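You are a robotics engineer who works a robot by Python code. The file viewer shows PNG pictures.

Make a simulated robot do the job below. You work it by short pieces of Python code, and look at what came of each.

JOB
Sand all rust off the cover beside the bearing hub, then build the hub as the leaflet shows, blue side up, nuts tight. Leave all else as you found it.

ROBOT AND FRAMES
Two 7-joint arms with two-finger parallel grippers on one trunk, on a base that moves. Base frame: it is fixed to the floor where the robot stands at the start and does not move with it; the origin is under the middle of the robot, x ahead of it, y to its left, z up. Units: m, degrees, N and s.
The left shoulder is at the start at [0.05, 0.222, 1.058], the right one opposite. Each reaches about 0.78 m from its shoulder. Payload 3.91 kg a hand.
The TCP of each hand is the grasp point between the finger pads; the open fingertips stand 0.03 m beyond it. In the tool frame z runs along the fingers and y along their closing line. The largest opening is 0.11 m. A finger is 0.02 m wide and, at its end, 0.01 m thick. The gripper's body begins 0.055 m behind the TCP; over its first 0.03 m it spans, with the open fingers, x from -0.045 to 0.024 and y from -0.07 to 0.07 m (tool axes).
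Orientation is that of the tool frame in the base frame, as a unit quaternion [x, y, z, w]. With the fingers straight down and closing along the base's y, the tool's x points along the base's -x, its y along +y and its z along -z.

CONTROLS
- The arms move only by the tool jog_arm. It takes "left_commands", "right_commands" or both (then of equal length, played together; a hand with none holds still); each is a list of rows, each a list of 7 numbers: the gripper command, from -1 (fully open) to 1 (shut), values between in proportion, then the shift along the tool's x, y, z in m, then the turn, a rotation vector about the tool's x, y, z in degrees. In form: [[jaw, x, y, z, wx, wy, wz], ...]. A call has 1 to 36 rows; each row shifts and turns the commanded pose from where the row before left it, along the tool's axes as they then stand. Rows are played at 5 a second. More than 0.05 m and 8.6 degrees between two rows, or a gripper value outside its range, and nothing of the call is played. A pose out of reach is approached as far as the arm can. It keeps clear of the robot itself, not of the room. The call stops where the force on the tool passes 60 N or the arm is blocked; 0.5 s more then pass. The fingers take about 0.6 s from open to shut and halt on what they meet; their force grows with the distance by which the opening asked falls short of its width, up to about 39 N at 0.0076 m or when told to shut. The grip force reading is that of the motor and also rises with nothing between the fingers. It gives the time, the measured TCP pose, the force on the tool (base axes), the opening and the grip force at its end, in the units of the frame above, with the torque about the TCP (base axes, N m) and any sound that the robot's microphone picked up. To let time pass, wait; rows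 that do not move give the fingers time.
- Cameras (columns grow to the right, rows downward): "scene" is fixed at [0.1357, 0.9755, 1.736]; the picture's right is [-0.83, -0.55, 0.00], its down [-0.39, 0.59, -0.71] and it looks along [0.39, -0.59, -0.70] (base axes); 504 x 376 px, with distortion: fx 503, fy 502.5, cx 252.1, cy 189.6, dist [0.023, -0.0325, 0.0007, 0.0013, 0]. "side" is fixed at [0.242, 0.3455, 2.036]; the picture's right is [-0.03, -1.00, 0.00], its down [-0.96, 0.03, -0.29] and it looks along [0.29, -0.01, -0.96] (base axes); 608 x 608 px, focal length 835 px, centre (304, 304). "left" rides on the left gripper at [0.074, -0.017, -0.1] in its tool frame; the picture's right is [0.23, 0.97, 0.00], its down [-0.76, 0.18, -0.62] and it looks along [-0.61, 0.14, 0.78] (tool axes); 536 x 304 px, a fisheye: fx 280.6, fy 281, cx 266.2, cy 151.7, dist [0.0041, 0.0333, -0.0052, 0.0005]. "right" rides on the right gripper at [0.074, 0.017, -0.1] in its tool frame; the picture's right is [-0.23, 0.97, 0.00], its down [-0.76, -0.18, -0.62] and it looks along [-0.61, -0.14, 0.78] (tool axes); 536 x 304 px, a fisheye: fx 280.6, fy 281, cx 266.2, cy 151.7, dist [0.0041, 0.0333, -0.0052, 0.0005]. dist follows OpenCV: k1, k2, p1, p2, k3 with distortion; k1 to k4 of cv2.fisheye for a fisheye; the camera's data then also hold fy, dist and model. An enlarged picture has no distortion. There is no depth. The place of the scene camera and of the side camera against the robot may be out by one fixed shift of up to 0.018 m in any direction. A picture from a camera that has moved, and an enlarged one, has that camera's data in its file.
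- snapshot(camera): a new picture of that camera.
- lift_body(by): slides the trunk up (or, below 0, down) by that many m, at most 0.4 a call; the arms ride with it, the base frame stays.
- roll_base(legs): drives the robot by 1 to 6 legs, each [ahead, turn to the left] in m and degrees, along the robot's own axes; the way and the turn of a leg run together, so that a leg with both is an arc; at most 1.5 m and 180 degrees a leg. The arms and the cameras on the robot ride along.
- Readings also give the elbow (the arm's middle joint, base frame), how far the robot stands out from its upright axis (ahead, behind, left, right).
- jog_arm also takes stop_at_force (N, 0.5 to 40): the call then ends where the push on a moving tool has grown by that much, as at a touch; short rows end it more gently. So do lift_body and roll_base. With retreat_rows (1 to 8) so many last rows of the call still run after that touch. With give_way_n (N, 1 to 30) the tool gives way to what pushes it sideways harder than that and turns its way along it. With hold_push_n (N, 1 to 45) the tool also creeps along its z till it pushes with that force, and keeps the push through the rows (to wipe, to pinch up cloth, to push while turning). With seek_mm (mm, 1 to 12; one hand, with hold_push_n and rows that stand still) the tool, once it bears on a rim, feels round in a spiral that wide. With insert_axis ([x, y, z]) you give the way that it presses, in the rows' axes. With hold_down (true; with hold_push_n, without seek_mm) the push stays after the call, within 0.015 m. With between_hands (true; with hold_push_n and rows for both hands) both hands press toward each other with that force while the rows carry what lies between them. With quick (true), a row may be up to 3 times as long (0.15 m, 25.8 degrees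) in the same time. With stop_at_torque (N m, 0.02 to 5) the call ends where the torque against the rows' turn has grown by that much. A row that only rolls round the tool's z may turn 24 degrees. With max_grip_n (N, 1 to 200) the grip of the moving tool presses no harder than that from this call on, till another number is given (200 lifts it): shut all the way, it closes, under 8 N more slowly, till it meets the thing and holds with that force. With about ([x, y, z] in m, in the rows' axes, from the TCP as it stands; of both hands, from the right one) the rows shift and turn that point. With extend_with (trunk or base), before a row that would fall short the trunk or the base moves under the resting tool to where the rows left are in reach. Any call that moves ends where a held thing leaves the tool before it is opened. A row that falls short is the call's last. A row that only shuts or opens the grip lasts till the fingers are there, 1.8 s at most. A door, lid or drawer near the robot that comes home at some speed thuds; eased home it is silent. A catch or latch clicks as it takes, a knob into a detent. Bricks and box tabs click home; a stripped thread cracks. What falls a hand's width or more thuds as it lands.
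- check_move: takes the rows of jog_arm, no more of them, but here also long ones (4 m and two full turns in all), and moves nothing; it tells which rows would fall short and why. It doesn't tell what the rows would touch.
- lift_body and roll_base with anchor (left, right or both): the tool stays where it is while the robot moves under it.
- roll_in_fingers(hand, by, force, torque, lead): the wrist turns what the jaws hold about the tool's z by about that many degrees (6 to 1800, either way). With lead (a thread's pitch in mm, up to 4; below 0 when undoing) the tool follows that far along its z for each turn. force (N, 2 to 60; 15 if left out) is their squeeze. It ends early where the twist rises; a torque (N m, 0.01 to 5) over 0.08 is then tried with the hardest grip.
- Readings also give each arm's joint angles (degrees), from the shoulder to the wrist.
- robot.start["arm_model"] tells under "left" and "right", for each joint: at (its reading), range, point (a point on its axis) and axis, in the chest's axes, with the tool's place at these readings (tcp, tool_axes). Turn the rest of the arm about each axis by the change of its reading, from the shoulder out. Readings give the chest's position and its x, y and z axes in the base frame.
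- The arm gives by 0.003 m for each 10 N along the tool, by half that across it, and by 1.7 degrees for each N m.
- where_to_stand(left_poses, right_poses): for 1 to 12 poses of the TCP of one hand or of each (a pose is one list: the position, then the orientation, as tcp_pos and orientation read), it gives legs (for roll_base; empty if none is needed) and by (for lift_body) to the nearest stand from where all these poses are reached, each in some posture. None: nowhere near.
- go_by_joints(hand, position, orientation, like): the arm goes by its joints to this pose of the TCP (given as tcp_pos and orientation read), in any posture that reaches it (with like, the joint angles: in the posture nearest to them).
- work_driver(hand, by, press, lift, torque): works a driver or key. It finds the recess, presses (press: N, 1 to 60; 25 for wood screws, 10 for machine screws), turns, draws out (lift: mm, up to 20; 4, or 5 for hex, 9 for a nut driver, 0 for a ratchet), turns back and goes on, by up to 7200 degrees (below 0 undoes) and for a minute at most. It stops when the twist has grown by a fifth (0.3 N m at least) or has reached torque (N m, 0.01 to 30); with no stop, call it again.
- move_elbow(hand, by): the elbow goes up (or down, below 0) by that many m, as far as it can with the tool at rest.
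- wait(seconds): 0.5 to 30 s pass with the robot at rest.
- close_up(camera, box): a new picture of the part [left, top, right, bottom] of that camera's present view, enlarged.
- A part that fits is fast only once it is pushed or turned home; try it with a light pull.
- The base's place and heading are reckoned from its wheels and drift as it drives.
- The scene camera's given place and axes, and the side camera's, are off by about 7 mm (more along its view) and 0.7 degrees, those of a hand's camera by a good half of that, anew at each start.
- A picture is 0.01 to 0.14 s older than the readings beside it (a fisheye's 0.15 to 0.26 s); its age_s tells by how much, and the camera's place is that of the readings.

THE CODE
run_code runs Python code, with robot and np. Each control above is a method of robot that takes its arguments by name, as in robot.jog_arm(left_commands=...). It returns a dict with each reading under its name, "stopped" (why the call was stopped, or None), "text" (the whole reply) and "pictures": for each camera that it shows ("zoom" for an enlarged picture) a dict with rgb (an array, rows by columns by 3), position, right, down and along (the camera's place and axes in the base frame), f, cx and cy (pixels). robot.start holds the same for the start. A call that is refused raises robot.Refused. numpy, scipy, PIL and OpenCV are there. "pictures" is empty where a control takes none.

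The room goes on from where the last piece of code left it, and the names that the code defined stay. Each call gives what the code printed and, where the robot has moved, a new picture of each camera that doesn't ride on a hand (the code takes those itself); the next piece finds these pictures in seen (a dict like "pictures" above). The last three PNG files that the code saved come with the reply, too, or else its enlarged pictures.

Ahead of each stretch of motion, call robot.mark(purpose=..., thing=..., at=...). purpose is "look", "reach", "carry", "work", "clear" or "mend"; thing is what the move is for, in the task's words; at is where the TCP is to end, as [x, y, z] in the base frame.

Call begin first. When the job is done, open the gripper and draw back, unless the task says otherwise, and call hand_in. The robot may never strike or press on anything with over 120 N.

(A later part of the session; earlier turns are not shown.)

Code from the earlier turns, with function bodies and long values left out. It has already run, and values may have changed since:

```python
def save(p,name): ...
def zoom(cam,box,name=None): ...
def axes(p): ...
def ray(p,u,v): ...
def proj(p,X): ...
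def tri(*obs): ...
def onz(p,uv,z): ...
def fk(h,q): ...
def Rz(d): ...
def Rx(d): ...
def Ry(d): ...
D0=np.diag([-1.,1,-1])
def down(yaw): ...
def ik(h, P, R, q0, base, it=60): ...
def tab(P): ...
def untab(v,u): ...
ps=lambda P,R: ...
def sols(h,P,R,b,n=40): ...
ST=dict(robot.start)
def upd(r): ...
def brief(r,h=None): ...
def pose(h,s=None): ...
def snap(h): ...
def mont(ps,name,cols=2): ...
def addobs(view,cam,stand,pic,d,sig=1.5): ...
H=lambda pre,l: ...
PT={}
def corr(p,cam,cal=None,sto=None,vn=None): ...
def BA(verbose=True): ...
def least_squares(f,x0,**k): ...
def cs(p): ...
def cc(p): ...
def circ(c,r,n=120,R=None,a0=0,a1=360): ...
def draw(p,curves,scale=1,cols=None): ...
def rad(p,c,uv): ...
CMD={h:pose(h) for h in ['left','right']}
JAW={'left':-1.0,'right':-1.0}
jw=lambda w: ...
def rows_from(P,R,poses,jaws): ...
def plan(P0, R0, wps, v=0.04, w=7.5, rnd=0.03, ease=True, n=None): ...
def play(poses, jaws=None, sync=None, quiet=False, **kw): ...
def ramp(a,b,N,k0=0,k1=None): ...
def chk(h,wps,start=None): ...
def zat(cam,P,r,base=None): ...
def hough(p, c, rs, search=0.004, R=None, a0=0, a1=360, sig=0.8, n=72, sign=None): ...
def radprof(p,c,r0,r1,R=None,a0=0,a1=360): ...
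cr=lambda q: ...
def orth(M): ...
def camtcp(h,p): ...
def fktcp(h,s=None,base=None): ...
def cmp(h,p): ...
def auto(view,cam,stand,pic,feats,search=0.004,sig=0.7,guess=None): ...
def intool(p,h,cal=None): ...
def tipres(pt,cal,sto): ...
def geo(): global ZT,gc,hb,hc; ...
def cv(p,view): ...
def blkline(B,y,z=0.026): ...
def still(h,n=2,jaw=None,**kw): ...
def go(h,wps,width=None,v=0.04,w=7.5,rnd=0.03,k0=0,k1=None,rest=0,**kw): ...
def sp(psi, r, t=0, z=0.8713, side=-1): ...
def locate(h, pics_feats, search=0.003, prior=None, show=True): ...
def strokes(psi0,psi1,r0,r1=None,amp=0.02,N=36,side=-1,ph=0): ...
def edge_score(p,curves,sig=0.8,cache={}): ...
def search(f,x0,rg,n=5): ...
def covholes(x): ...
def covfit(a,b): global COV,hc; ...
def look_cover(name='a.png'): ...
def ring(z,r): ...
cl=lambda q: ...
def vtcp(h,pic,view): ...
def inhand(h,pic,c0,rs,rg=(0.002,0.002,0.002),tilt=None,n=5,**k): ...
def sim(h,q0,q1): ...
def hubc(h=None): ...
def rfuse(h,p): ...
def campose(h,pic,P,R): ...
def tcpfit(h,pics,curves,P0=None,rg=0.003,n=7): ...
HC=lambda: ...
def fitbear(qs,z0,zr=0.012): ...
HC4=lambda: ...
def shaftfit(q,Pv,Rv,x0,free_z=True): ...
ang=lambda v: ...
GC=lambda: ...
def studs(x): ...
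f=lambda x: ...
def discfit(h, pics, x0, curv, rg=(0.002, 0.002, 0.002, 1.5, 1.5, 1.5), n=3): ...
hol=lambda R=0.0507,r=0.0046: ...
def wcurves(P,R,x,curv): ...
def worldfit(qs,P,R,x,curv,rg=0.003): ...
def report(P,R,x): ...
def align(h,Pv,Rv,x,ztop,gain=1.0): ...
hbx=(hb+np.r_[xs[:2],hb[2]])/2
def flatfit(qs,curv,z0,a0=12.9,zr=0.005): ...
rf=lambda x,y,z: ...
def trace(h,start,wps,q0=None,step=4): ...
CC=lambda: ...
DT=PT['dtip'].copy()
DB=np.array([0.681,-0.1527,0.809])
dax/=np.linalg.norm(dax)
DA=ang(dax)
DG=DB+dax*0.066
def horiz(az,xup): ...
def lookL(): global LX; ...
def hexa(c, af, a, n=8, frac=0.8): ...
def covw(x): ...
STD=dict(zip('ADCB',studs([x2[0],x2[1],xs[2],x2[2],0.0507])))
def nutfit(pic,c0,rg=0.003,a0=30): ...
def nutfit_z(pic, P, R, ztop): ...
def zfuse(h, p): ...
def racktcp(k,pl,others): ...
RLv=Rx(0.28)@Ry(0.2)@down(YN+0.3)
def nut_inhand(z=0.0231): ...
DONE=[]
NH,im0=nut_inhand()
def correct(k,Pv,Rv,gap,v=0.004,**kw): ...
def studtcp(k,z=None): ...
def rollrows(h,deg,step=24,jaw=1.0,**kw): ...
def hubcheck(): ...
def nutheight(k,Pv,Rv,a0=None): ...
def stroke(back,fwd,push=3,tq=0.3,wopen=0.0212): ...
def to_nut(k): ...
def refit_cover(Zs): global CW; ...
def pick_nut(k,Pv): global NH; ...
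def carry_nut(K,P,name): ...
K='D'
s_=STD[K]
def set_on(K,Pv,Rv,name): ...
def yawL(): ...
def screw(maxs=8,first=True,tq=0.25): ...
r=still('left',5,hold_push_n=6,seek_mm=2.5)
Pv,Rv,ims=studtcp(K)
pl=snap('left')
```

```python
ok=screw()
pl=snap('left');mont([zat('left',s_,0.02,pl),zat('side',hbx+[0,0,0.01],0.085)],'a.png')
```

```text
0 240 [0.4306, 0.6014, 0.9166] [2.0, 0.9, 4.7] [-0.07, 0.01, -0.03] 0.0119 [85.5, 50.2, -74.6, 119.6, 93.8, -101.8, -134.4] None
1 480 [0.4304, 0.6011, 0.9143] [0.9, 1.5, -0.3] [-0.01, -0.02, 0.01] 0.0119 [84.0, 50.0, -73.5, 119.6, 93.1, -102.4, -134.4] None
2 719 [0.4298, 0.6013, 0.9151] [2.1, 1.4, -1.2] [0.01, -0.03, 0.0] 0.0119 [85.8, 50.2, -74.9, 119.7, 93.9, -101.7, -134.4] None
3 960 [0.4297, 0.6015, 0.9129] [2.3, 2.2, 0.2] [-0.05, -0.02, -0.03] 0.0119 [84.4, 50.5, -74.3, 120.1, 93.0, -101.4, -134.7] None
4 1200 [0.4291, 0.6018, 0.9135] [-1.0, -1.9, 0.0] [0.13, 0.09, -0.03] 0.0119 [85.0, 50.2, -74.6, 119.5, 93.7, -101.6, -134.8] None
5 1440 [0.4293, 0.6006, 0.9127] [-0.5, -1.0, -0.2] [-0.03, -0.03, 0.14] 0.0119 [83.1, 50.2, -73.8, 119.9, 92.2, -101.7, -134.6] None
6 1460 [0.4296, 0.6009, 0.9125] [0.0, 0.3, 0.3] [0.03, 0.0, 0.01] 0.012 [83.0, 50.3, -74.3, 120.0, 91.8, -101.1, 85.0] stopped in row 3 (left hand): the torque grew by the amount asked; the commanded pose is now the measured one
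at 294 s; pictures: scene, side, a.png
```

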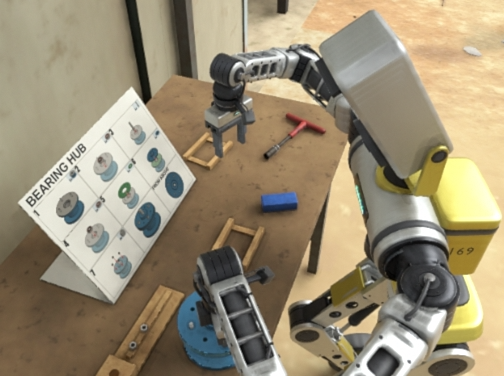

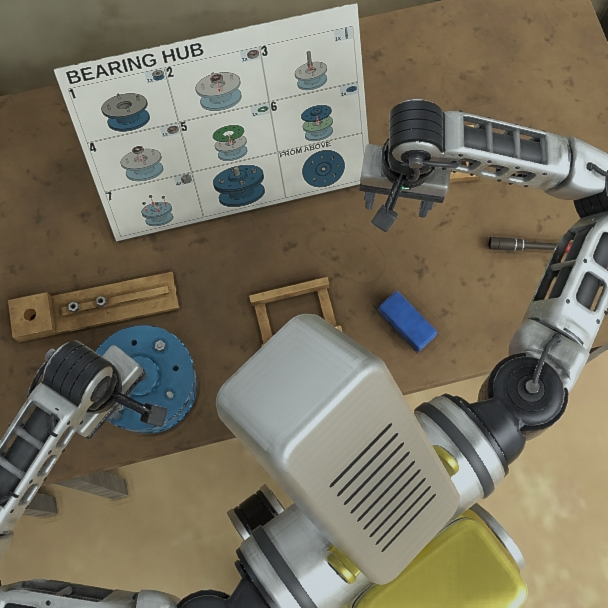

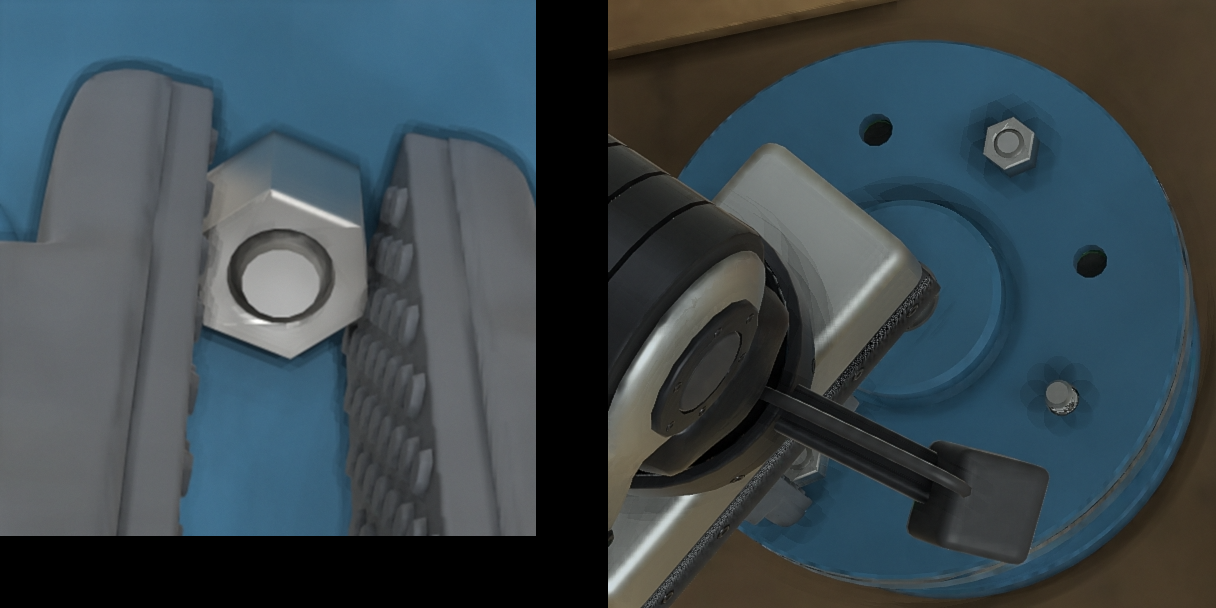

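```python
DONE.append(K)
def screw(maxs=8,tq=0.25):
    tot=0;jo=jw(0.0198)
    for i in range(maxs):
        if i:
            up=0.0012 if i==1 else 0
            rows=[[jo,0,0,-up,0,0,0],[jo,0,0,0,0,0,0]]+[[jo,0,0,0,0,0,-24]]*10+[[jo,0,0,0,0,0,0]]*2+[[1,0,0,0,0,0,0]]
            r=upd(robot.jog_arm(left_commands=rows))
            if r['stopped'] or not 0.011<r['left_gripper_width']<0.0135: print('regrip?',r['stopped'],r['left_gripper_width'],r['left_contact_force']);return False
        y0=yawL();f=240 if i<5 else 270;n=int(np.ceil(f/24))
        if i==0: r=upd(robot.jog_arm(left_commands=[[1,0,0,0,0,0,24]]*10+[[1,0,0,0,0,0,0]],hold_push_n=5,stop_at_torque=tq))
        else: r=upd(robot.jog_arm(left_commands=[[1,0,0,0.00125*f/360/n,0,0,f/n]]*n+[[1,0,0,0,0,0,0]],stop_at_torque=tq))
        d=(y0-yawL())%360;tot+=d
        print(i,round(tot),r['left_tcp_pos'],r['left_contact_force'],r['left_ft_torque'],r['left_gripper_width'],r['left_joint angles'],r['stopped'])
        if r['stopped']: break
    CMD['left']=pose('left');JAW['left']=1.0
    return bool(r['stopped'])
def pick_nut(k,Pv):
    global NH
    n=PT[k];CMD['left']=(Pv,CMD['left'][1]);tg=np.r_[n[:2],0.8503]
    r=go('left',[(tg+[0,0,0.012],RLv),(tg,RLv)],width=0.023,v=0.012,rnd=0.005,rest=3)
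    pl=snap('left');P,R,ims=racktcp(k,pl,[]);e=R.T@(n-P);CMD['left']=(P,CMD['left'][1])
    if abs(e[0])>0.001 or abs(e[1])>0.0018 or abs(e[2]-0.0231)>0.0015:
        r=play({'left':[(P+0.75*R@(e-[0,0,0.0231]),RLv)]*3},quiet=True)
        pl=snap('left');P,R,ims=racktcp(k,pl,[]);e=R.T@(n-P);CMD['left']=(P,CMD['left'][1])
    r=still('left',1,1.0);NH,im=nut_inhand(e[2]);return P,im
r=to_nut('n3');pl=snap('left');Pv,Rv,ims=racktcp('n3',pl,['n4'])
P,im=pick_nut('n3',Pv)
K='A';s_=STD[K]
if 0.0115<ST['left_gripper_width']<0.0132:
    Pv,Rv,ims=carry_nut(K,P,'third nut');mont([im]+ims,'a.png',3)
```

```text
left at [0.6026 0.6506 0.8748] err mm [ 0.7  0.1 -0.2] deg [-0.26 -0.04 -0.44] F [-0.6, 0.2, 1.0] T [0.05, -0.06, 0.01] w 0.0262 0.0 q [86.3, 22.8, -83.4, 70.7, 85.1, -93.9, 83.4]
{'left_mean force': [0.13, 0.03, -0.32], 'right_mean force': [-0.33, 0.26, 0.17], "left joints allow a turn about the tool's z of": [250.0, -90.0], 'stops so far': '1, the hardest at 84 N'}
z readings [0.8748 0.8741 0.8747] TCP [0.6023 0.6493 0.8743] nut in tool [-1.08  0.67 47.28]
left at [0.6019 0.6503 0.8491] err mm [-0.  -0.2 -1.2] deg [-0.16  0.03 -0.44] F [-0.1, 0.0, 0.1] T [-0.03, 0.01, 0.02] w 0.0237 0.1 q [84.4, 22.7, -85.2, 70.5, 84.3, -90.9, 83.2]
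{'left_mean force': [0.1, 0.12, 0.03], 'right_mean force': [-0.2, -0.23, -0.12], "left joints allow a turn about the tool's z of": [250.0, -90.0], 'stops so far': '1, the hardest at 84 N'}
z readings [0.8491 0.8507 0.8494] TCP [0.6026 0.6495 0.8502] nut in tool [-0.75  0.87 23.13]
left at [0.6019 0.6503 0.8491] err mm [-0.7  0.8 -1.1] deg [-0.23  0.12 -0.44] F [-0.4, 0.7, 1.0] T [0.0, 0.01, 0.0] w 0.0122 39.1 q [84.4, 22.7, -85.2, 70.5, 84.3, -90.9, 83.2]
{'left_mean force': [-0.2, -0.02, 0.09], 'right_mean force': [0.0, -0.09, -0.07], "left joints allow a turn about the tool's z of": [250.0, -90.0], 'stops so far': '1, the hardest at 84 N'}
nut in hand [-1.43 -0.34] -1.6 3.05
left at [0.4997 0.6175 0.9292] err mm [-0.2  0.7  0.2] deg [-0.19 -0.13 -0.51] F [-0.3, 0.9, 0.5] T [-0.02, -0.04, 0.04] w 0.0122 39.5 q [89.0, 39.7, -78.8, 102.6, 91.6, -100.6, 98.7]
{'left_mean force': [0.02, 0.02, -0.25], 'right_mean force': [-0.02, 0.19, -0.01], "left joints allow a turn about the tool's z of": [270.0, -70.0], 'stops so far': '1, the hardest at 84 N'}
tcp - cmd mm [-0.82  0.65 -1.3 ] score 3.27 rot - cmd [-0.26 -0.08 -0.46]
tool axis at stud top - stud [-0.9   0.67] z 0.9277 nut bottom over face mm 15.9
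nut bottom - stud top [-0.1077  1.9093  3.8458]
at 302 s; pictures: scene, side, a.png
```

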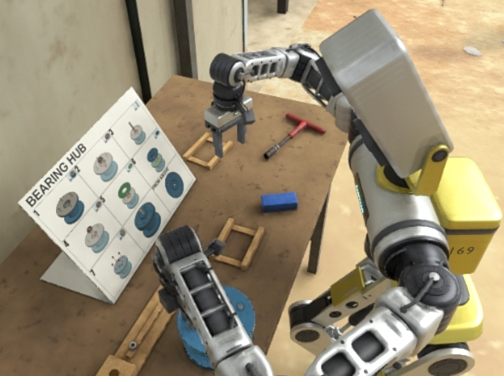

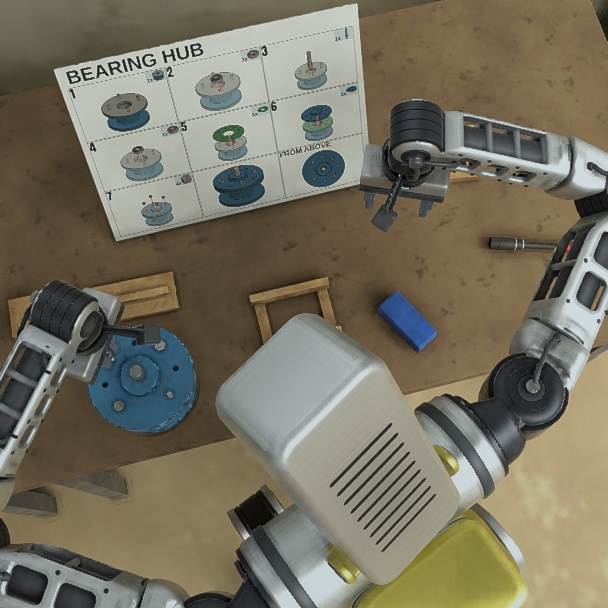

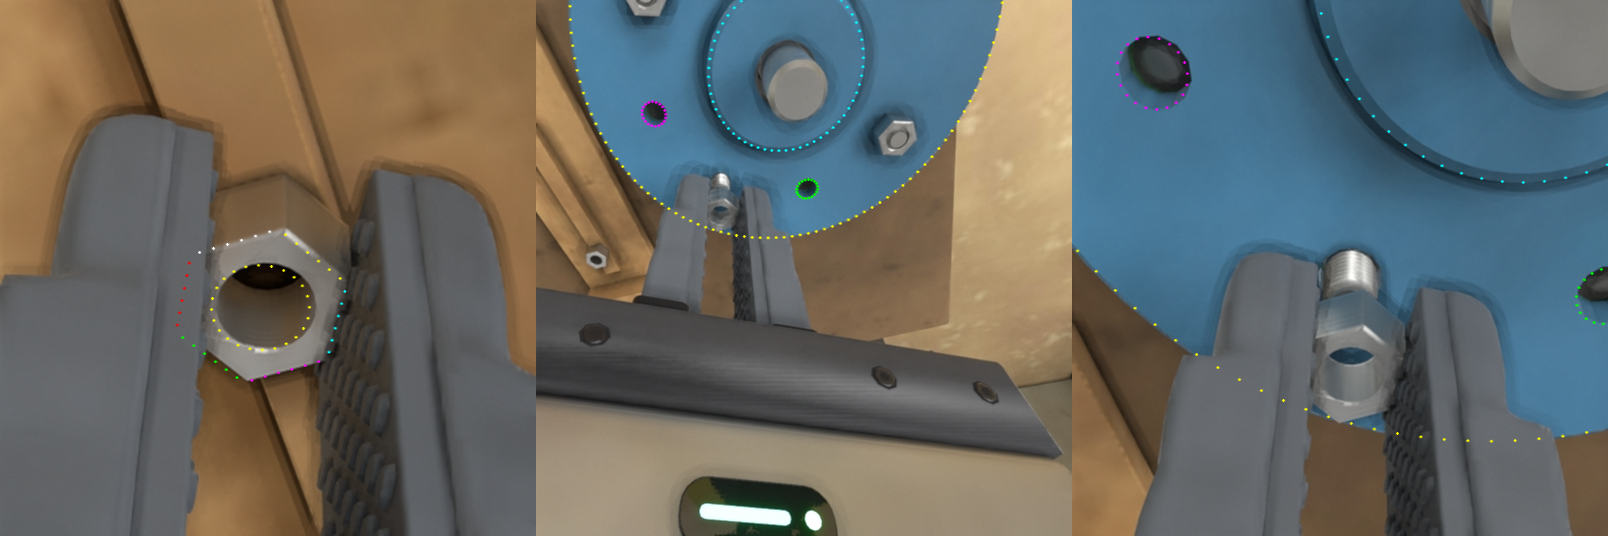

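```python
def nut_inhand(z=0.0231):
    pl=snap('left');P,R=camtcp('left',pl);pic=zat('left',P+R@np.array([0,0,0.026]),0.022,pl);q=intool(pic,'left')
    cu=lambda x:hexa([x[0],0.0001,z],0.0131,30,6)+[circ([x[0],0.0001,z],0.0041,24)]
    x,s=search(lambda x:edge_score(q,cu(x)),[0],[0.0025],25);print('nut in hand',np.round(x*1000,2),round(s,2))
    return np.array([x[0],0.0001,z]),draw(q,cu(x))
NH,_=nut_inhand()
def set_on(K,Pv,Rv,name):
    s_=STD[K];robot.mark(purpose='work',thing='screw the '+name+' on',at=[float(s_[0]),float(s_[1]),0.9125])
    e=Pv+Rv@(NH+[0,0,0.01])-s_-[0.0003,0.00085,0];print('correction',-e*1000);Rc=CMD['left'][1];CMD['left']=(Pv.copy(),Rc);t=Pv-[e[0],e[1],0.001]
    r=play({'left':[(t,Rc)]*2},quiet=True)
    r=still('left',5,hold_push_n=6,seek_mm=2.5)
    return r['left_tcp_pos'][2]<0.9200
if set_on(K,Pv,Rv,'third nut'):
    ok=screw()
pl=snap('left');mont([zat('left',s_,0.02,pl),zat('side',hbx+[0,0,0.01],0.085)],'a.png')
```

```text
nut in hand [-1.15] 3.23
correction [ 0.9188 -0.9334 -3.8799]
{"left joints allow a turn about the tool's z of": [270.0, -70.0], 'stops so far': '1, the hardest at 84 N'}
left at [0.5004 0.6165 0.9182] err mm [ 0.4  0.  -8.5] deg [-0.44 -0.17 -0.44] F [0.4, -0.2, 0.4] T [0.03, -0.04, -0.03] w 0.0122 39.2 q [87.5, 39.8, -79.1, 103.2, 90.4, -99.5, 99.0]
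{'left_mean force': [0.25, -0.59, 4.15], 'right_mean force': [0.09, -0.11, -0.15], "left joints allow a turn about the tool's z of": [270.0, -70.0], 'the left tool went since the first touch': [-0.0013, -0.0013, -0.0059], 'stops so far': '1, the hardest at 84 N', 'stopped in row 5 (left hand)': 'it sank and bears again, or is held from two sides; the commanded pose is now the measured one'}
STOPPED stopped in row 5 (left hand): it sank and bears again, or is held from two sides; the commanded pose is now the measured one
0 240 [0.4998, 0.6167, 0.9175] [0.2, 0.6, 3.7] [0.1, -0.11, -0.01] 0.0122 [83.9, 39.1, -74.6, 103.0, 87.9, -102.3, -141.0] None
1 480 [0.4995, 0.6169, 0.9152] [2.1, 0.4, 0.0] [0.05, -0.04, 0.03] 0.0122 [84.4, 39.7, -76.5, 103.4, 88.0, -100.4, -141.5] None
2 720 [0.5003, 0.6162, 0.9143] [2.6, 1.3, -0.7] [0.11, -0.01, 0.02] 0.0122 [83.9, 39.5, -75.7, 103.4, 87.6, -101.1, -141.3] None
3 960 [0.5001, 0.6163, 0.913] [2.4, 1.0, 0.3] [0.07, -0.14, 0.04] 0.0122 [83.8, 39.6, -76.0, 103.3, 87.7, -100.8, -141.5] None
4 1200 [0.5021, 0.6181, 0.9124] [2.6, 1.5, 1.4] [0.05, 0.04, -0.04] 0.0122 [85.1, 39.6, -77.3, 103.2, 88.4, -100.2, -141.1] None
5 1461 [0.4994, 0.6177, 0.9114] [0.4, 1.1, -0.2] [0.01, -0.04, -0.1] 0.0122 [84.3, 39.5, -76.5, 103.3, 87.9, -100.7, -162.3] stopped in row 13 (left hand): the torque grew by the amount asked; the commanded pose is now the measured one
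at 340 s; pictures: scene, side, a.png
```

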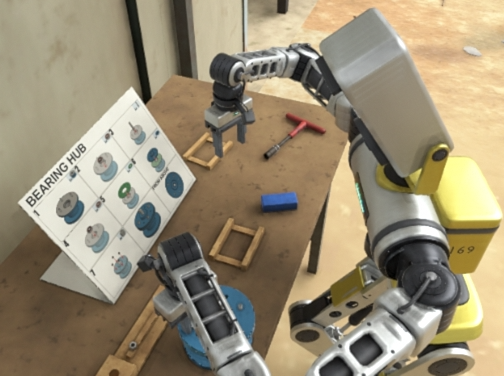

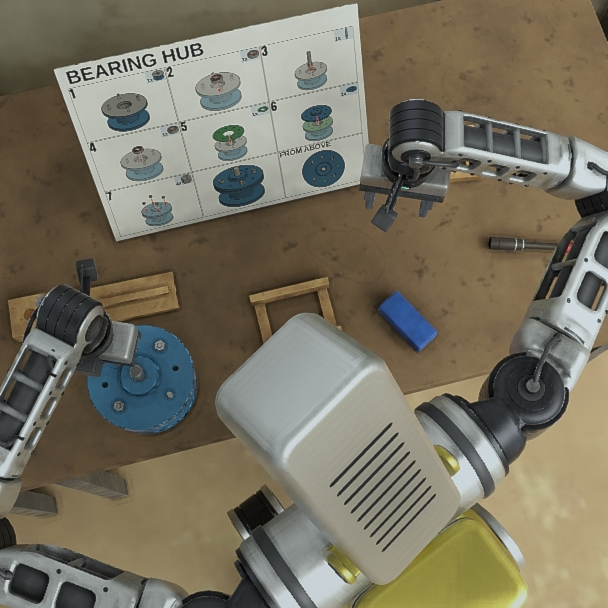

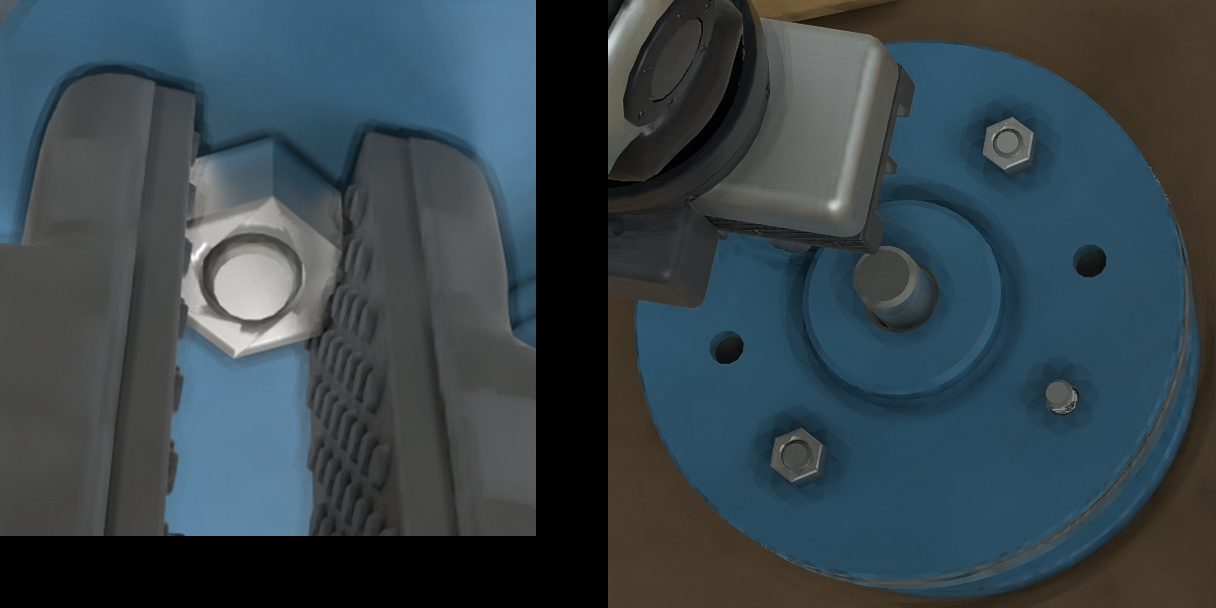

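```python
DONE.append(K)
r=to_nut('n4');pl=snap('left');Pv,Rv,ims=racktcp('n4',pl,[])
P,im=pick_nut('n4',Pv)
K='C';s_=STD[K]
if 0.0115<ST['left_gripper_width']<0.0132:
    Pv,Rv,ims=carry_nut(K,P,'fourth nut');mont([im]+ims,'a.png',3)
```

```text
left at [0.5931 0.6922 0.875 ] err mm [-0.4  0.6  0. ] deg [0.34 0.11 0.38] F [-0.6, 0.5, 0.6] T [0.0, -0.01, 0.01] w 0.0262 0.0 q [85.8, 25.6, -84.1, 66.9, 84.4, -92.7, 77.6]
{'left_mean force': [-0.19, 0.38, -0.04], 'right_mean force': [0.21, -0.14, -0.06], "left joints allow a turn about the tool's z of": [250.0, -90.0], 'stops so far': '1, the hardest at 84 N'}
z readings [0.875  0.874  0.8689] TCP [0.5921 0.6917 0.8746] nut in tool [-0.04 -1.73 47.53]
left at [0.5941 0.6917 0.8503] err mm [0.6 0.1 0. ] deg [0.18 0.14 0.22] F [0.9, 0.0, -0.1] T [0.02, 0.02, -0.01] w 0.0234 0.1 q [83.4, 24.9, -84.6, 65.8, 83.0, -90.4, 77.1]
{'left_mean force': [0.09, -0.19, 0.19], 'right_mean force': [0.05, -0.02, 0.11], "left joints allow a turn about the tool's z of": [250.0, -90.0], 'stops so far': '1, the hardest at 84 N'}
z readings [0.8503 0.8504 0.8498] TCP [0.5949 0.6916 0.8506] nut in tool [ 0.53  1.11 23.55]
left at [0.5941 0.6917 0.8503] err mm [-0.8  0.1 -0.3] deg [0.18 0.14 0.22] F [0.2, 0.3, -0.6] T [0.01, -0.01, -0.03] w 0.012 39.6 q [83.4, 24.9, -84.6, 65.8, 83.0, -90.4, 77.1]
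{'left_mean force': [0.32, 0.08, -0.56], 'right_mean force': [-0.13, -0.11, 0.05], "left joints allow a turn about the tool's z of": [250.0, -90.0], 'stops so far': '1, the hardest at 84 N'}
nut in hand [0.33] 3.98
left at [0.448  0.5299 0.9285] err mm [ 2.  -1.  -0.5] deg [0.18 0.14 0.22] F [0.3, 0.1, -0.6] T [0.0, 0.0, -0.01] w 0.012 39.0 q [92.1, 38.7, -81.6, 122.1, 96.6, -98.0, 120.4]
{'left_mean force': [0.15, 0.31, 0.12], 'right_mean force': [-0.11, 0.01, 0.08], "left joints allow a turn about the tool's z of": [290.0, -50.0], 'stops so far': '1, the hardest at 84 N'}
tcp - cmd mm [ 2.04  0.74 -2.91] score 2.95 rot - cmd [0.17 0.19 0.27]
tool axis at stud top - stud [1.8  1.01] z 0.9261 nut bottom over face mm 14.29
nut bottom - stud top [1.6165 0.7162 1.8191]
at 351 s; pictures: scene, side, a.png
```

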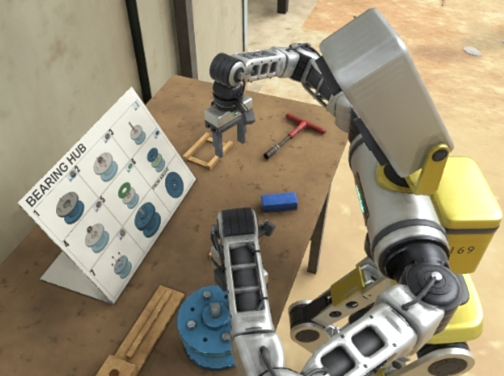

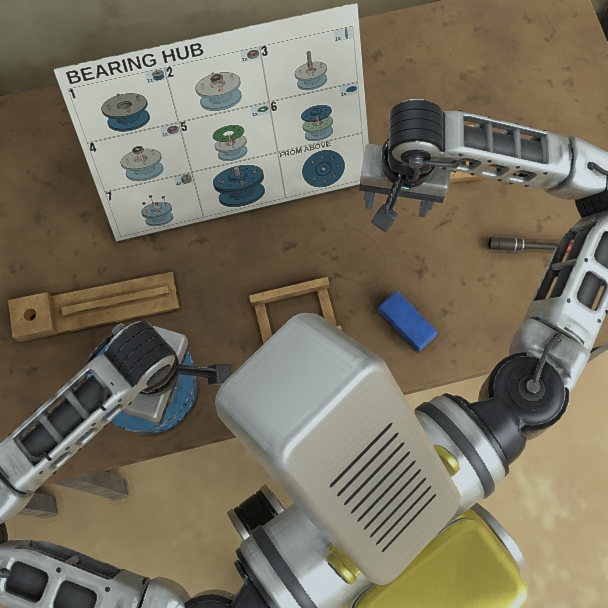

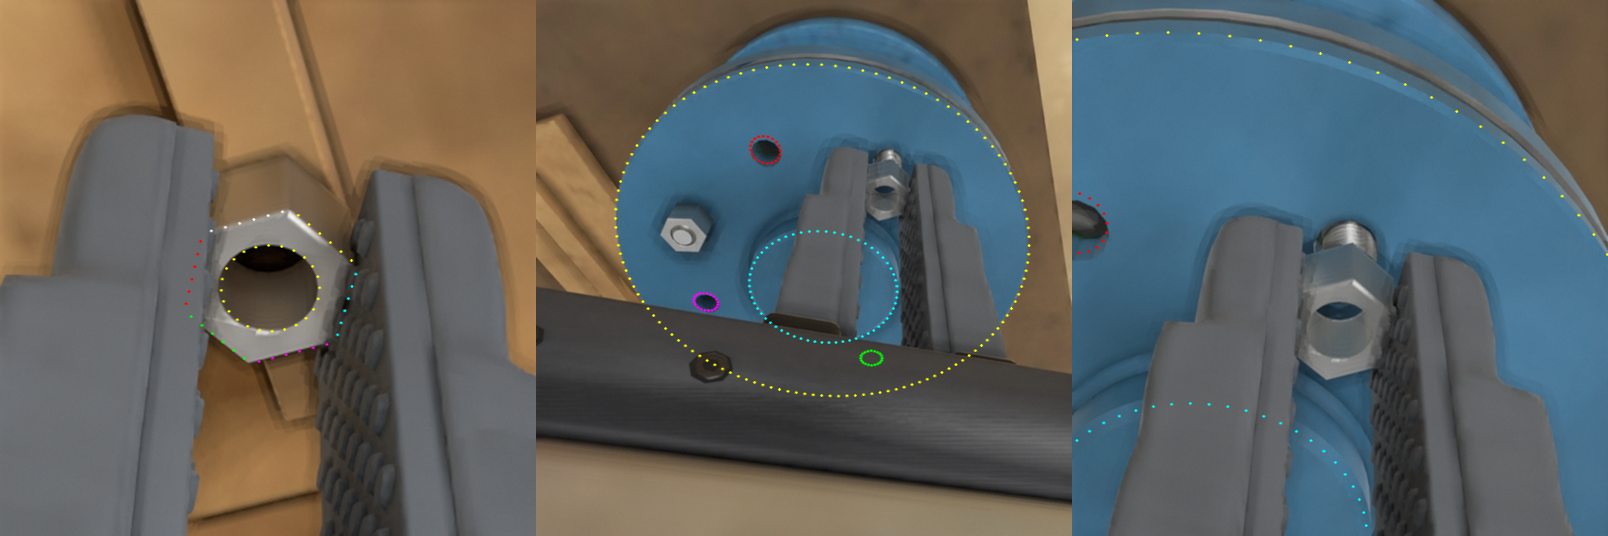

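```python
if set_on(K,Pv,Rv,'fourth nut'):
    ok=screw()
pl=snap('left');mont([zat('left',s_,0.02,pl),zat('side',hbx+[0,0,0.01],0.085)],'a.png')
```

```text
correction [-1.3165  0.1338 -1.8191]
{"left joints allow a turn about the tool's z of": [290.0, -50.0], 'stops so far': '1, the hardest at 84 N'}
left at [0.4463 0.532  0.9191] err mm [-0.4  0.2 -6. ] deg [-0.36 -0.68  0.13] F [2.7, -2.0, -0.4] T [-0.01, 0.0, 0.0] w 0.012 38.6 q [90.4, 40.0, -81.9, 123.2, 94.6, -96.5, 119.9]
{'left_mean force': [-0.46, 0.57, 4.38], 'right_mean force': [0.02, 0.07, 0.04], "left joints allow a turn about the tool's z of": [290.0, -50.0], 'the left tool went since the first touch': [-0.0003, 0.0003, -0.0001], 'stops so far': '1, the hardest at 84 N', 'stopped in row 5 (left hand)': 'it sank and bears again, or is held from two sides; the commanded pose is now the measured one'}
STOPPED stopped in row 5 (left hand): it sank and bears again, or is held from two sides; the commanded pose is now the measured one
0 240 [0.445, 0.5317, 0.9184] [-0.9, -3.8, 4.5] [-0.11, 0.1, 0.04] 0.012 [83.3, 38.7, -74.4, 123.1, 91.8, -102.3, -120.0] None
1 481 [0.4434, 0.5309, 0.9175] [-2.1, -0.8, 3.6] [-0.08, 0.13, 0.0] 0.012 [86.2, 39.4, -77.5, 123.4, 93.0, -99.9, -120.0] None
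2 721 [0.4449, 0.5305, 0.9141] [-2.4, -3.9, -0.1] [-0.16, 0.17, 0.0] 0.012 [85.3, 39.2, -77.2, 123.1, 92.6, -100.2, -120.5] None
3 962 [0.4434, 0.5304, 0.9116] [0.1, -2.9, -0.9] [0.07, 0.0, 0.03] 0.012 [83.7, 39.2, -76.2, 123.5, 91.2, -100.7, -120.1] None
4 1202 [0.4449, 0.5316, 0.913] [-1.7, -3.5, 0.6] [-0.14, 0.16, 0.0] 0.012 [86.0, 39.4, -77.4, 123.2, 93.1, -99.9, -120.1] None
5 1466 [0.4439, 0.5319, 0.9112] [-1.0, -0.1, 0.3] [0.01, -0.11, 0.0] 0.012 [84.4, 39.1, -76.1, 123.2, 92.1, -101.1, -143.3] stopped in row 13 (left hand): the torque grew by the amount asked; the commanded pose is now the measured one
at 392 s; pictures: scene, side, a.png
```

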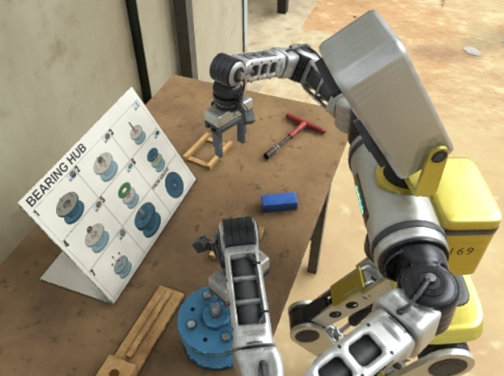

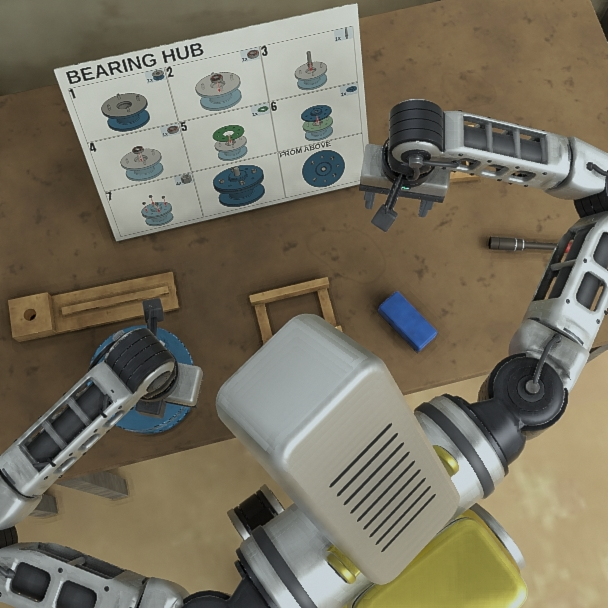

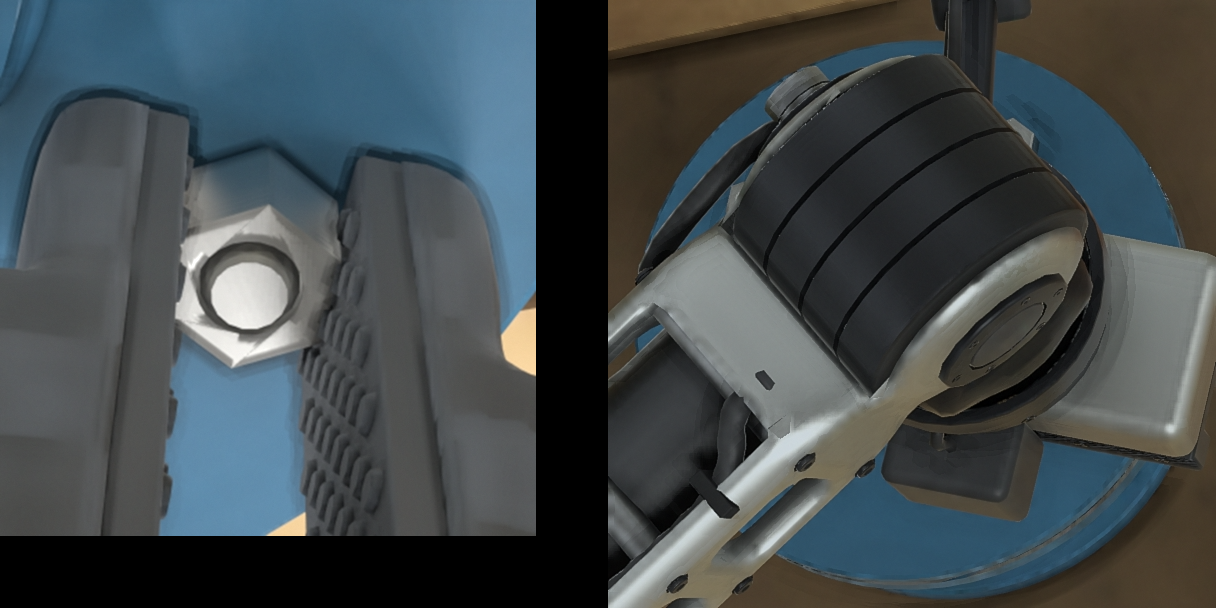

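```python
DONE.append(K)
P1=CMD['left'][0]
robot.mark(purpose='clear',thing='fourth nut',at=[float(P1[0]),float(P1[1]),float(P1[2]+0.14)])
r=still('left',2,jw(0.021),quiet=True)
r=upd(robot.lift_body(by=0.14));brief(r);print(r['trunk travel left (down, up)'],r['chest position'])
for h in CMD: CMD[h]=pose(h)
BASE=(0.2333,0.236,35.6,r['chest position'][2])
YD=DA-180;UA=140.;u_=Rz(UA)[:,0];Hh=np.array([0.61,0.37,1.10])
pre=(np.r_[DG[:2],0.875],down(YD));grasp=(np.r_[DG[:2],0.835],down(YD))
wr=[([0.73,0.07,1.0],down(-55)),pre,grasp,(np.r_[DG[:2],0.93],down(YD)),([0.73,0.08,1.03],down(YD-45)),([0.69,0.25,1.09],down(YD-90)),(Hh,down(UA-360))]
q=trace('right',CMD['right'],wr,step=5);chk('right',wr)
RLh=Rz(UA-90)@Rx(-90)@D0
Zd=zat('scene',DB+dax*0.05,0.11);Zs=zat('side',hbx+[0,0,0.01],0.085);mont([Zd,Zs],'a.png')
```

```text
{'left_mean force': [0.05, 0.21, 0.06], 'right_mean force': [0.04, 0.02, 0.03], "left joints allow a turn about the tool's z of": [20.0, -310.0], 'stops so far': '1, the hardest at 84 N'}
t 395.4 stopped None
left [0.4449 0.5326 1.0513] [ 0.995 -0.101  0.     0.   ] F [-1.0, 0.6, 0.8] T [0.0, 0.05, 0.03] w 0.0212 0.0 q [84.5, 39.1, -76.4, 123.2, 92.1, -100.9, -143.3]
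right [0.7009 0.2104 1.1195] [ 0.088  0.996 -0.001  0.   ] F [-0.5, -0.4, -1.0] T [-0.01, 0.01, -0.02] w 0.0648 0.0 q [86.9, 67.9, -64.8, 117.7, -80.2, 110.4, -83.0]
[-0.447, 0.036] [0.2338, 0.2383, 1.204]
   [0.703 0.198 1.109] [ 83.  70. -62. 118. -82. 110. -81.] 0.0 [ 0.66 -0.07  1.2 ]
   [0.716 0.136 1.056] [ 63.  84. -53. 122. -87. 100. -74.] 0.0 [ 0.61 -0.13  1.19]
   [0.728 0.073 1.003] [ 55.  97. -60. 121. -89.  84. -66.] 0.0 [ 0.57 -0.16  1.22]
   [ 0.71  -0.002  0.943] [ 49. 109. -74. 120. -91.  64. -58.] 0.0 [ 0.52 -0.18  1.26]
   [ 0.689 -0.077  0.882] [ 46. 113. -90. 114. -91.  46. -51.] 0.0 [ 0.51 -0.19  1.27]
   [ 0.686 -0.087  0.882] [ 46. 114. -91. 113. -90.  45. -51.] 0.0 [ 0.51 -0.19  1.28]
   [ 0.696 -0.048  0.953] [ 48. 118. -77. 120. -85.  59. -37.] 0.0 [ 0.49 -0.19  1.29]
   [0.716 0.025 0.997] [ 48. 109. -61. 122. -85.  74.  -4.] 0.0 [ 0.53 -0.18  1.26]
   [0.725 0.1   1.037] [ 51.  93. -47. 121. -87.  92.  29.] 0.0 [ 0.58 -0.15  1.21]
   [0.708 0.175 1.063] [ 60.  74. -46. 121. -89. 107.  64.] 0.0 [ 0.64 -0.09  1.17]
   [0.689 0.249 1.089] [ 77.  59. -59. 118. -87. 111.  97.] 0.0 [ 0.68 -0.02  1.18]
   [0.646 0.317 1.096] [ 82.  45. -64. 116. -86. 111. 130.] 0.0 [0.7  0.05 1.18]
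   [0.61 0.37 1.1 ] [ 84.  33. -66. 111. -87. 111. 154.] 0.0 [0.7  0.12 1.19]
every row is in reach
at 395 s; pictures: scene, side, a.png
```

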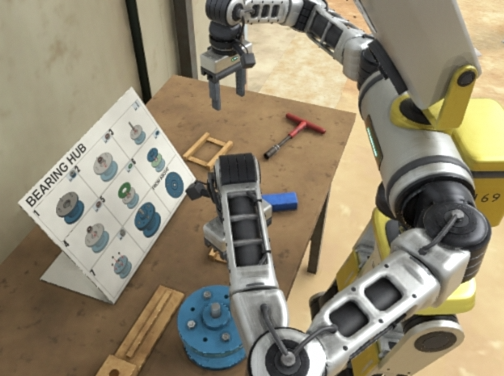

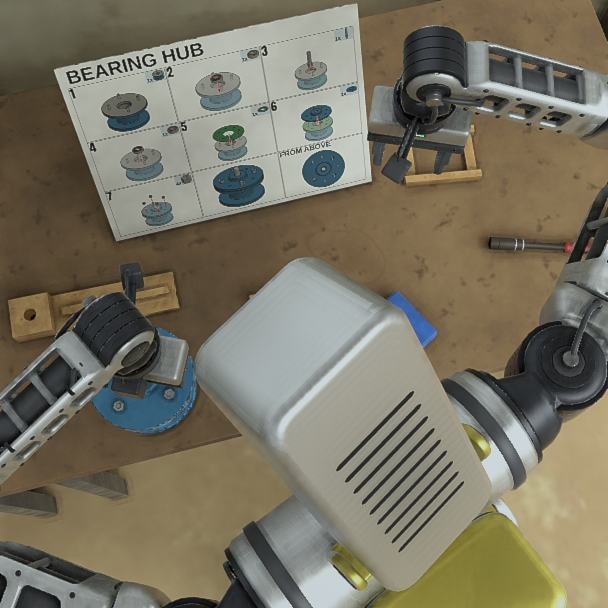

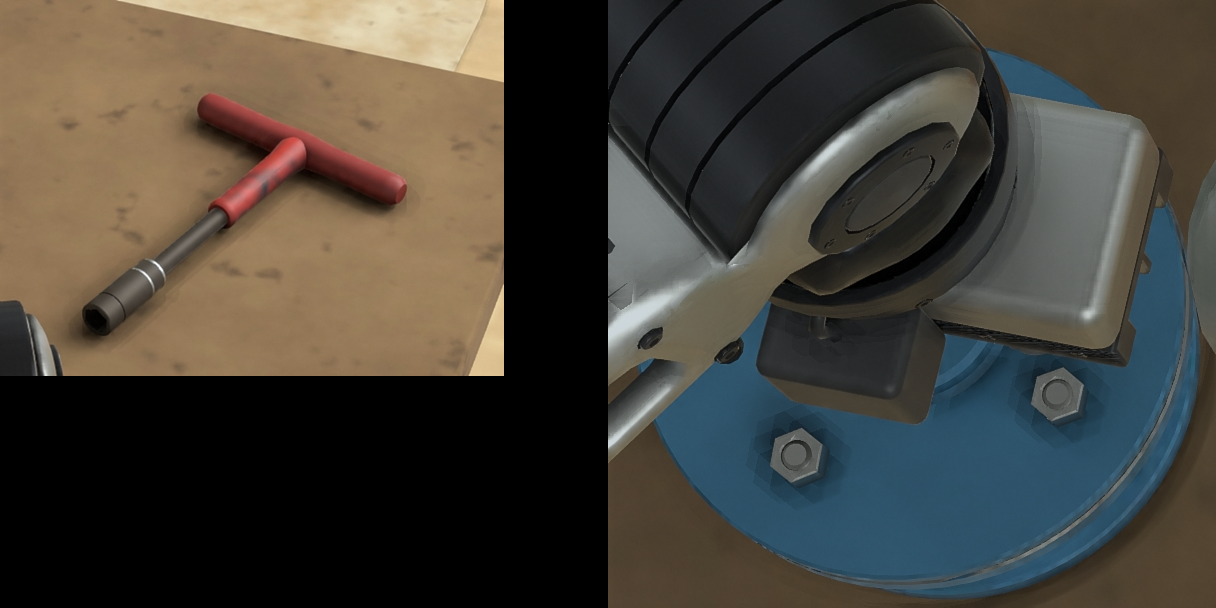

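```python
ps=robot.snapshot(camera='side')['pictures']['side']; pc=robot.snapshot(camera='scene')['pictures']['scene']
from PIL import Image
Image.fromarray(ps['rgb']).save('now_side.png'); Image.fromarray(pc['rgb']).save('now_scene.png')
print(DG,YD,UA,Hh,DT,DB,DA)
print(wr)
print(RLh)
print(ST.keys())
```

```text
[ 0.6859 -0.0869  0.809 ] -94.22655639703794 140.0 [0.61 0.37 1.1 ] [0.6958 0.047  0.8111] [ 0.681  -0.1527  0.809 ] 85.77344360296206
[([0.73, 0.07, 1.0], array([[-0.5736,  0.8192,  0.    ],
       [ 0.8192,  0.5736,  0.    ],
       [ 0.    ,  0.    , -1.    ]])), (array([ 0.6859, -0.0869,  0.875 ]), array([[ 0.0737,  0.9973,  0.    ],
       [ 0.9973, -0.0737,  0.    ],
       [ 0.    ,  0.    , -1.    ]])), (array([ 0.6859, -0.0869,  0.835 ]), array([[ 0.0737,  0.9973,  0.    ],
       [ 0.9973, -0.0737,  0.    ],
       [ 0.    ,  0.    , -1.    ]])), (array([ 0.6859, -0.0869,  0.93  ]), array([[ 0.0737,  0.9973,  0.    ],
       [ 0.9973, -0.0737,  0.    ],
       [ 0.    ,  0.    , -1.    ]])), ([0.73, 0.08, 1.03], array([[ 0.7573,  0.6531,  0.    ],
       [ 0.6531, -0.7573,  0.    ],
       [ 0.    ,  0.    , -1.    ]])), ([0.69, 0.25, 1.09], array([[ 0.9973, -0.0737,  0.    ],
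       [-0.0737, -0.9973,  0.    ],
       [ 0.    ,  0.    , -1.    ]])), (array([0.61, 0.37, 1.1 ]), array([[ 0.766 , -0.6428,  0.    ],
       [-0.6428, -0.766 ,  0.    ],
       [ 0.    ,  0.    , -1.    ]]))]
[[-0.6428 -0.      0.766 ]
 [-0.766   0.     -0.6428]
 [ 0.     -1.     -0.    ]]
dict_keys(['stopped', 'text', 'time', 'left_tcp_pos', 'left_orientation', 'left_contact_force', 'left_ft_torque', 'left_gripper_width', 'left_grasp_force', 'left_joint angles', 'left_elbow', 'right_tcp_pos', 'right_orientation', 'right_contact_force', 'right_ft_torque', 'right_gripper_width', 'right_grasp_force', 'right_joint angles', 'right_elbow', 'trunk travel left (down, up)', 'robot x, y, heading', 'stands out', 'chest position', 'chest axes', 'pictures', 'arm_model', "right joints allow a turn about the tool's z of", 'stops so far', 'stopped in row 6 (right hand)', 'left_mean force', 'right_mean force', 'stopped in row 2 (right hand)', "left joints allow a turn about the tool's z of", 'stopped in row 10 (left hand)', 'fingers rolled', 'strokes', 'stopped in row 7 (left hand)', 'the left tool went since the first touch', 'stopped in row 5 (left hand)', 'stopped in row 3 (left hand)', 'stopped in row 13 (left hand)'])
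at 395 s; pictures: now_side.png, now_scene.png
```

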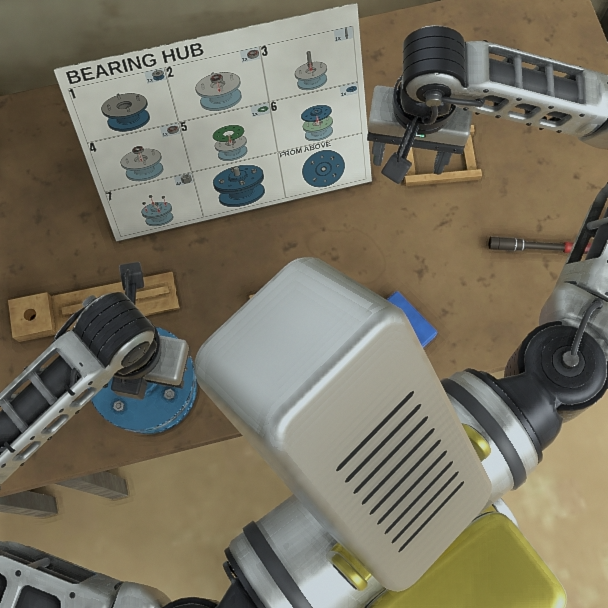

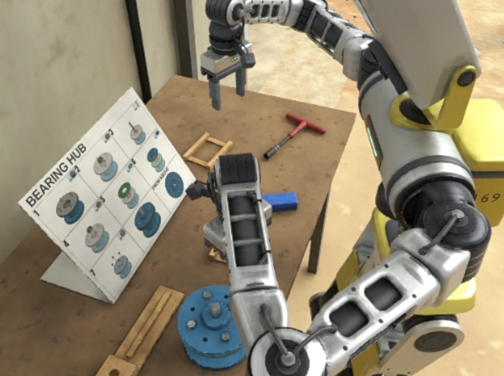

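```python
for h in ['left','right']:
    print(h,[j['range'] for j in robot.start['arm_model'][h]['joints']] if 'joints' in robot.start['arm_model'][h] else robot.start['arm_model'][h])
ua=np.array([np.cos(np.radians(UA)),np.sin(np.radians(UA)),0])
for zz in [1.10,1.05]:
    H_=np.array([0.61,0.37,zz]);print('z',zz)
    w_=wr[:4]+[([0.73,0.08,1.0],wr[4][1]),([0.69,0.25,zz-0.01],wr[5][1]),(H_,wr[6][1])]
    trace('right',CMD['right'],w_,step=12)
    J=H_+0.066*ua-[0,0,0.026]
    wl=[(J+0.08*ua,RLh),(J,RLh)]
    print(' left');trace('left',CMD['left'],wl,step=4)
    chk('left',wl)
```

```text
left {'at': [-21.88, 125.86, 30.72, 105.45, 122.87, -85.23, 30.4], 'range': [[-66.0, 170.0], [-23.0, 147.0], [-147.0, 147.0], [2.0, 144.0], [-164.0, 164.0], [-115.0, 115.0], [-172.0, 172.0]], 'point': [[0.05, 0.1578, 0.0], [0.05, 0.2222, 0.0], [0.0695, 0.2946, 0.0485], [0.134, 0.4575, 0.163], [0.2225, 0.425, 0.1662], [0.3908, 0.3262, 0.1499], [0.3908, 0.3262, 0.0949]], 'axis': [[0.0, -1.0, 0.0], [0.928, 0.0, -0.3727], [-0.2183, -0.8105, -0.5436], [0.2144, 0.5036, -0.8369], [-0.8595, 0.5043, 0.0833], [-0.5061, -0.8625, -0.0001], [-0.0001, -0.0001, 1.0]], 'slides': [False, False, False, False, False, False, False], 'tcp': [0.3908, 0.3263, -0.0401], 'tool_axes': [[-1.0, 0.0, -0.0001], [0.0, 1.0, 0.0001], [0.0001, 0.0001, -1.0]]}
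right {'at': [110.1, 18.31, -85.51, 92.87, -70.22, 99.39, -103.0], 'range': [[-66.0, 170.0], [-23.0, 147.0], [-147.0, 147.0], [2.0, 144.0], [-164.0, 164.0], [-115.0, 115.0], [-172.0, 172.0]], 'point': [[0.05, -0.1578, 0.0], [0.05, -0.2222, 0.0], [0.1296, -0.2503, 0.0291], [0.3207, -0.2968, 0.1007], [0.3592, -0.2136, 0.1226], [0.4027, -0.0254, 0.1548], [0.4028, -0.0253, 0.0998]], 'axis': [[0.0, -1.0, 0.0], [0.3437, 0.0, -0.9391], [0.8915, -0.3141, 0.3263], [-0.3658, -0.0744, 0.9277], [0.2222, 0.961, 0.1646], [-0.9743, 0.2255, -0.0012], [0.0015, 0.0011, -1.0]], 'slides': [False, False, False, False, False, False, False], 'tcp': [0.403, -0.0251, -0.0352], 'tool_axes': [[-1.0, 0.0005, -0.0015], [0.0005, 1.0, 0.0011], [0.0015, 0.0011, -1.0]]}
z 1.1
   [0.703 0.198 1.109] [ 83.  70. -62. 118. -82. 110. -81.] 0.0 [ 0.66 -0.07  1.2 ]
   [0.723 0.044 0.979] [ 53. 103. -65. 121. -89.  76. -63.] 0.0 [ 0.55 -0.17  1.24]
   [ 0.686 -0.087  0.863] [ 45. 111. -93. 111. -91.  42. -50.] 0.0 [ 0.52 -0.18  1.27]
   [0.719 0.04  0.983] [ 48. 105. -62. 122. -88.  74.   3.] 0.0 [ 0.54 -0.18  1.25]
   [0.697 0.22  1.074] [ 71.  65. -55. 120. -88. 109.  84.] 0.0 [ 0.67 -0.05  1.17]
   [0.61 0.37 1.1 ] [ 85.  33. -67. 111. -87. 110. 154.] 0.0 [0.7  0.11 1.19]
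 left
   [0.446 0.531 1.052] [  84.   40.  -76.  125.   90. -100. -145.] 0.0 [0.24 0.73 1.18]
   [0.453 0.523 1.055] [  82.   42.  -74.  133.   79.  -96. -152.] 0.0 [0.23 0.73 1.18]
   [0.459 0.515 1.057] [  80.   45.  -74.  140.   68.  -89. -159.] 0.0 [0.21 0.74 1.17]
   [0.465 0.507 1.06 ] [  82.   50.  -80.  144.   56.  -78. -165.] 0.0106 [0.19 0.74 1.18]
   [0.471 0.499 1.062] [  91.   55.  -96.  144.   42.  -60. -168.] 0.0346 [0.16 0.74 1.2 ]
   [0.477 0.491 1.065] [  94.   59. -108.  144.   22.  -44. -169.] 0.0398 [0.14 0.74 1.21]
   [0.483 0.483 1.068] [  89.   63. -110.  144.    1.  -31. -169.] 0.0205 [0.12 0.74 1.19]
   [0.489 0.476 1.07 ] [  74.   65. -100.  142.  -18.  -17. -169.] 0.0 [0.1  0.74 1.16]
   [0.495 0.468 1.073] [  49.   63.  -75.  134.  -35.    1. -169.] 0.0 [0.09 0.72 1.11]
   [0.529 0.438 1.074] [  50.   52.  -75.  127.  -41.    4. -169.] 0.0 [0.14 0.72 1.08]
   [0.559 0.412 1.074] [  58.   44.  -83.  124.  -39.   -3. -169.] 0.0 [0.19 0.72 1.09]
left hand would fall short: row 4, 5, 6, 7, 8, 9, 10, 11 (row 4: joint 4 at its end (1 is at the shoulder); short by 0.005 m and 9.0 degrees; another posture of the arm reaches the last pose; with extend_with the robot looks for a place from which the rows are in reach)
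z 1.05
   [0.703 0.198 1.109] [ 83.  70. -62. 118. -82. 110. -81.] 0.0 [ 0.66 -0.07  1.2 ]
   [0.723 0.044 0.979] [ 53. 103. -65. 121. -89.  76. -63.] 0.0 [ 0.55 -0.17  1.24]
   [ 0.686 -0.087  0.863] [ 45. 111. -93. 111. -91.  42. -50.] 0.0 [ 0.52 -0.18  1.27]
   [0.719 0.04  0.983] [ 48. 105. -62. 122. -88.  74.   3.] 0.0 [ 0.54 -0.18  1.25]
   [0.697 0.22  1.033] [ 62.  66. -54. 121. -94. 105.  83.] 0.0 [ 0.66 -0.06  1.15]
   [0.61 0.37 1.05] [ 76.  34. -67. 114. -95. 109. 152.] 0.0 [0.7  0.11 1.15]
 left
   [0.446 0.531 1.051] [  84.   40.  -76.  125.   89. -100. -145.] 0.0 [0.24 0.73 1.18]
   [0.453 0.523 1.047] [  81.   42.  -75.  133.   78.  -95. -152.] 0.0 [0.23 0.73 1.17]
   [0.459 0.515 1.044] [  79.   45.  -76.  140.   65.  -88. -159.] 0.0 [0.21 0.73 1.17]
   [0.465 0.507 1.041] [  79.   50.  -83.  144.   52.  -76. -165.] 0.0103 [0.18 0.74 1.17]
   [0.471 0.499 1.038] [  85.   55.  -98.  144.   35.  -60. -167.] 0.03 [0.16 0.74 1.19]
   [0.477 0.491 1.035] [  85.   59. -108.  144.   13.  -45. -168.] 0.0268 [0.14 0.74 1.18]
   [0.483 0.483 1.032] [  77.   62. -108.  144.   -8.  -32. -168.] 0.0001 [0.12 0.74 1.16]
   [0.489 0.476 1.029] [  59.   64.  -93.  137.  -28.  -15. -168.] 0.0001 [0.1  0.73 1.13]
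   [0.495 0.468 1.026] [  30.   58.  -62.  129.  -46.    7. -167.] 0.0 [0.08 0.7  1.06]
   [0.529 0.438 1.024] [  31.   47.  -62.  122.  -53.   12. -168.] 0.0 [0.12 0.68 1.02]
   [0.559 0.412 1.024] [  42.   41.  -73.  118.  -52.    5. -167.] 0.0 [0.17 0.69 1.03]
left hand would fall short: row 4, 5, 6, 7, 8, 9, 10, 11 (row 4: joint 4 at its end (1 is at the shoulder); short by 0.005 m and 9.0 degrees; another posture of the arm reaches the last pose; with extend_with the robot looks for a place from which the rows are in reach)
at 395 s; pictures: scene, side
```

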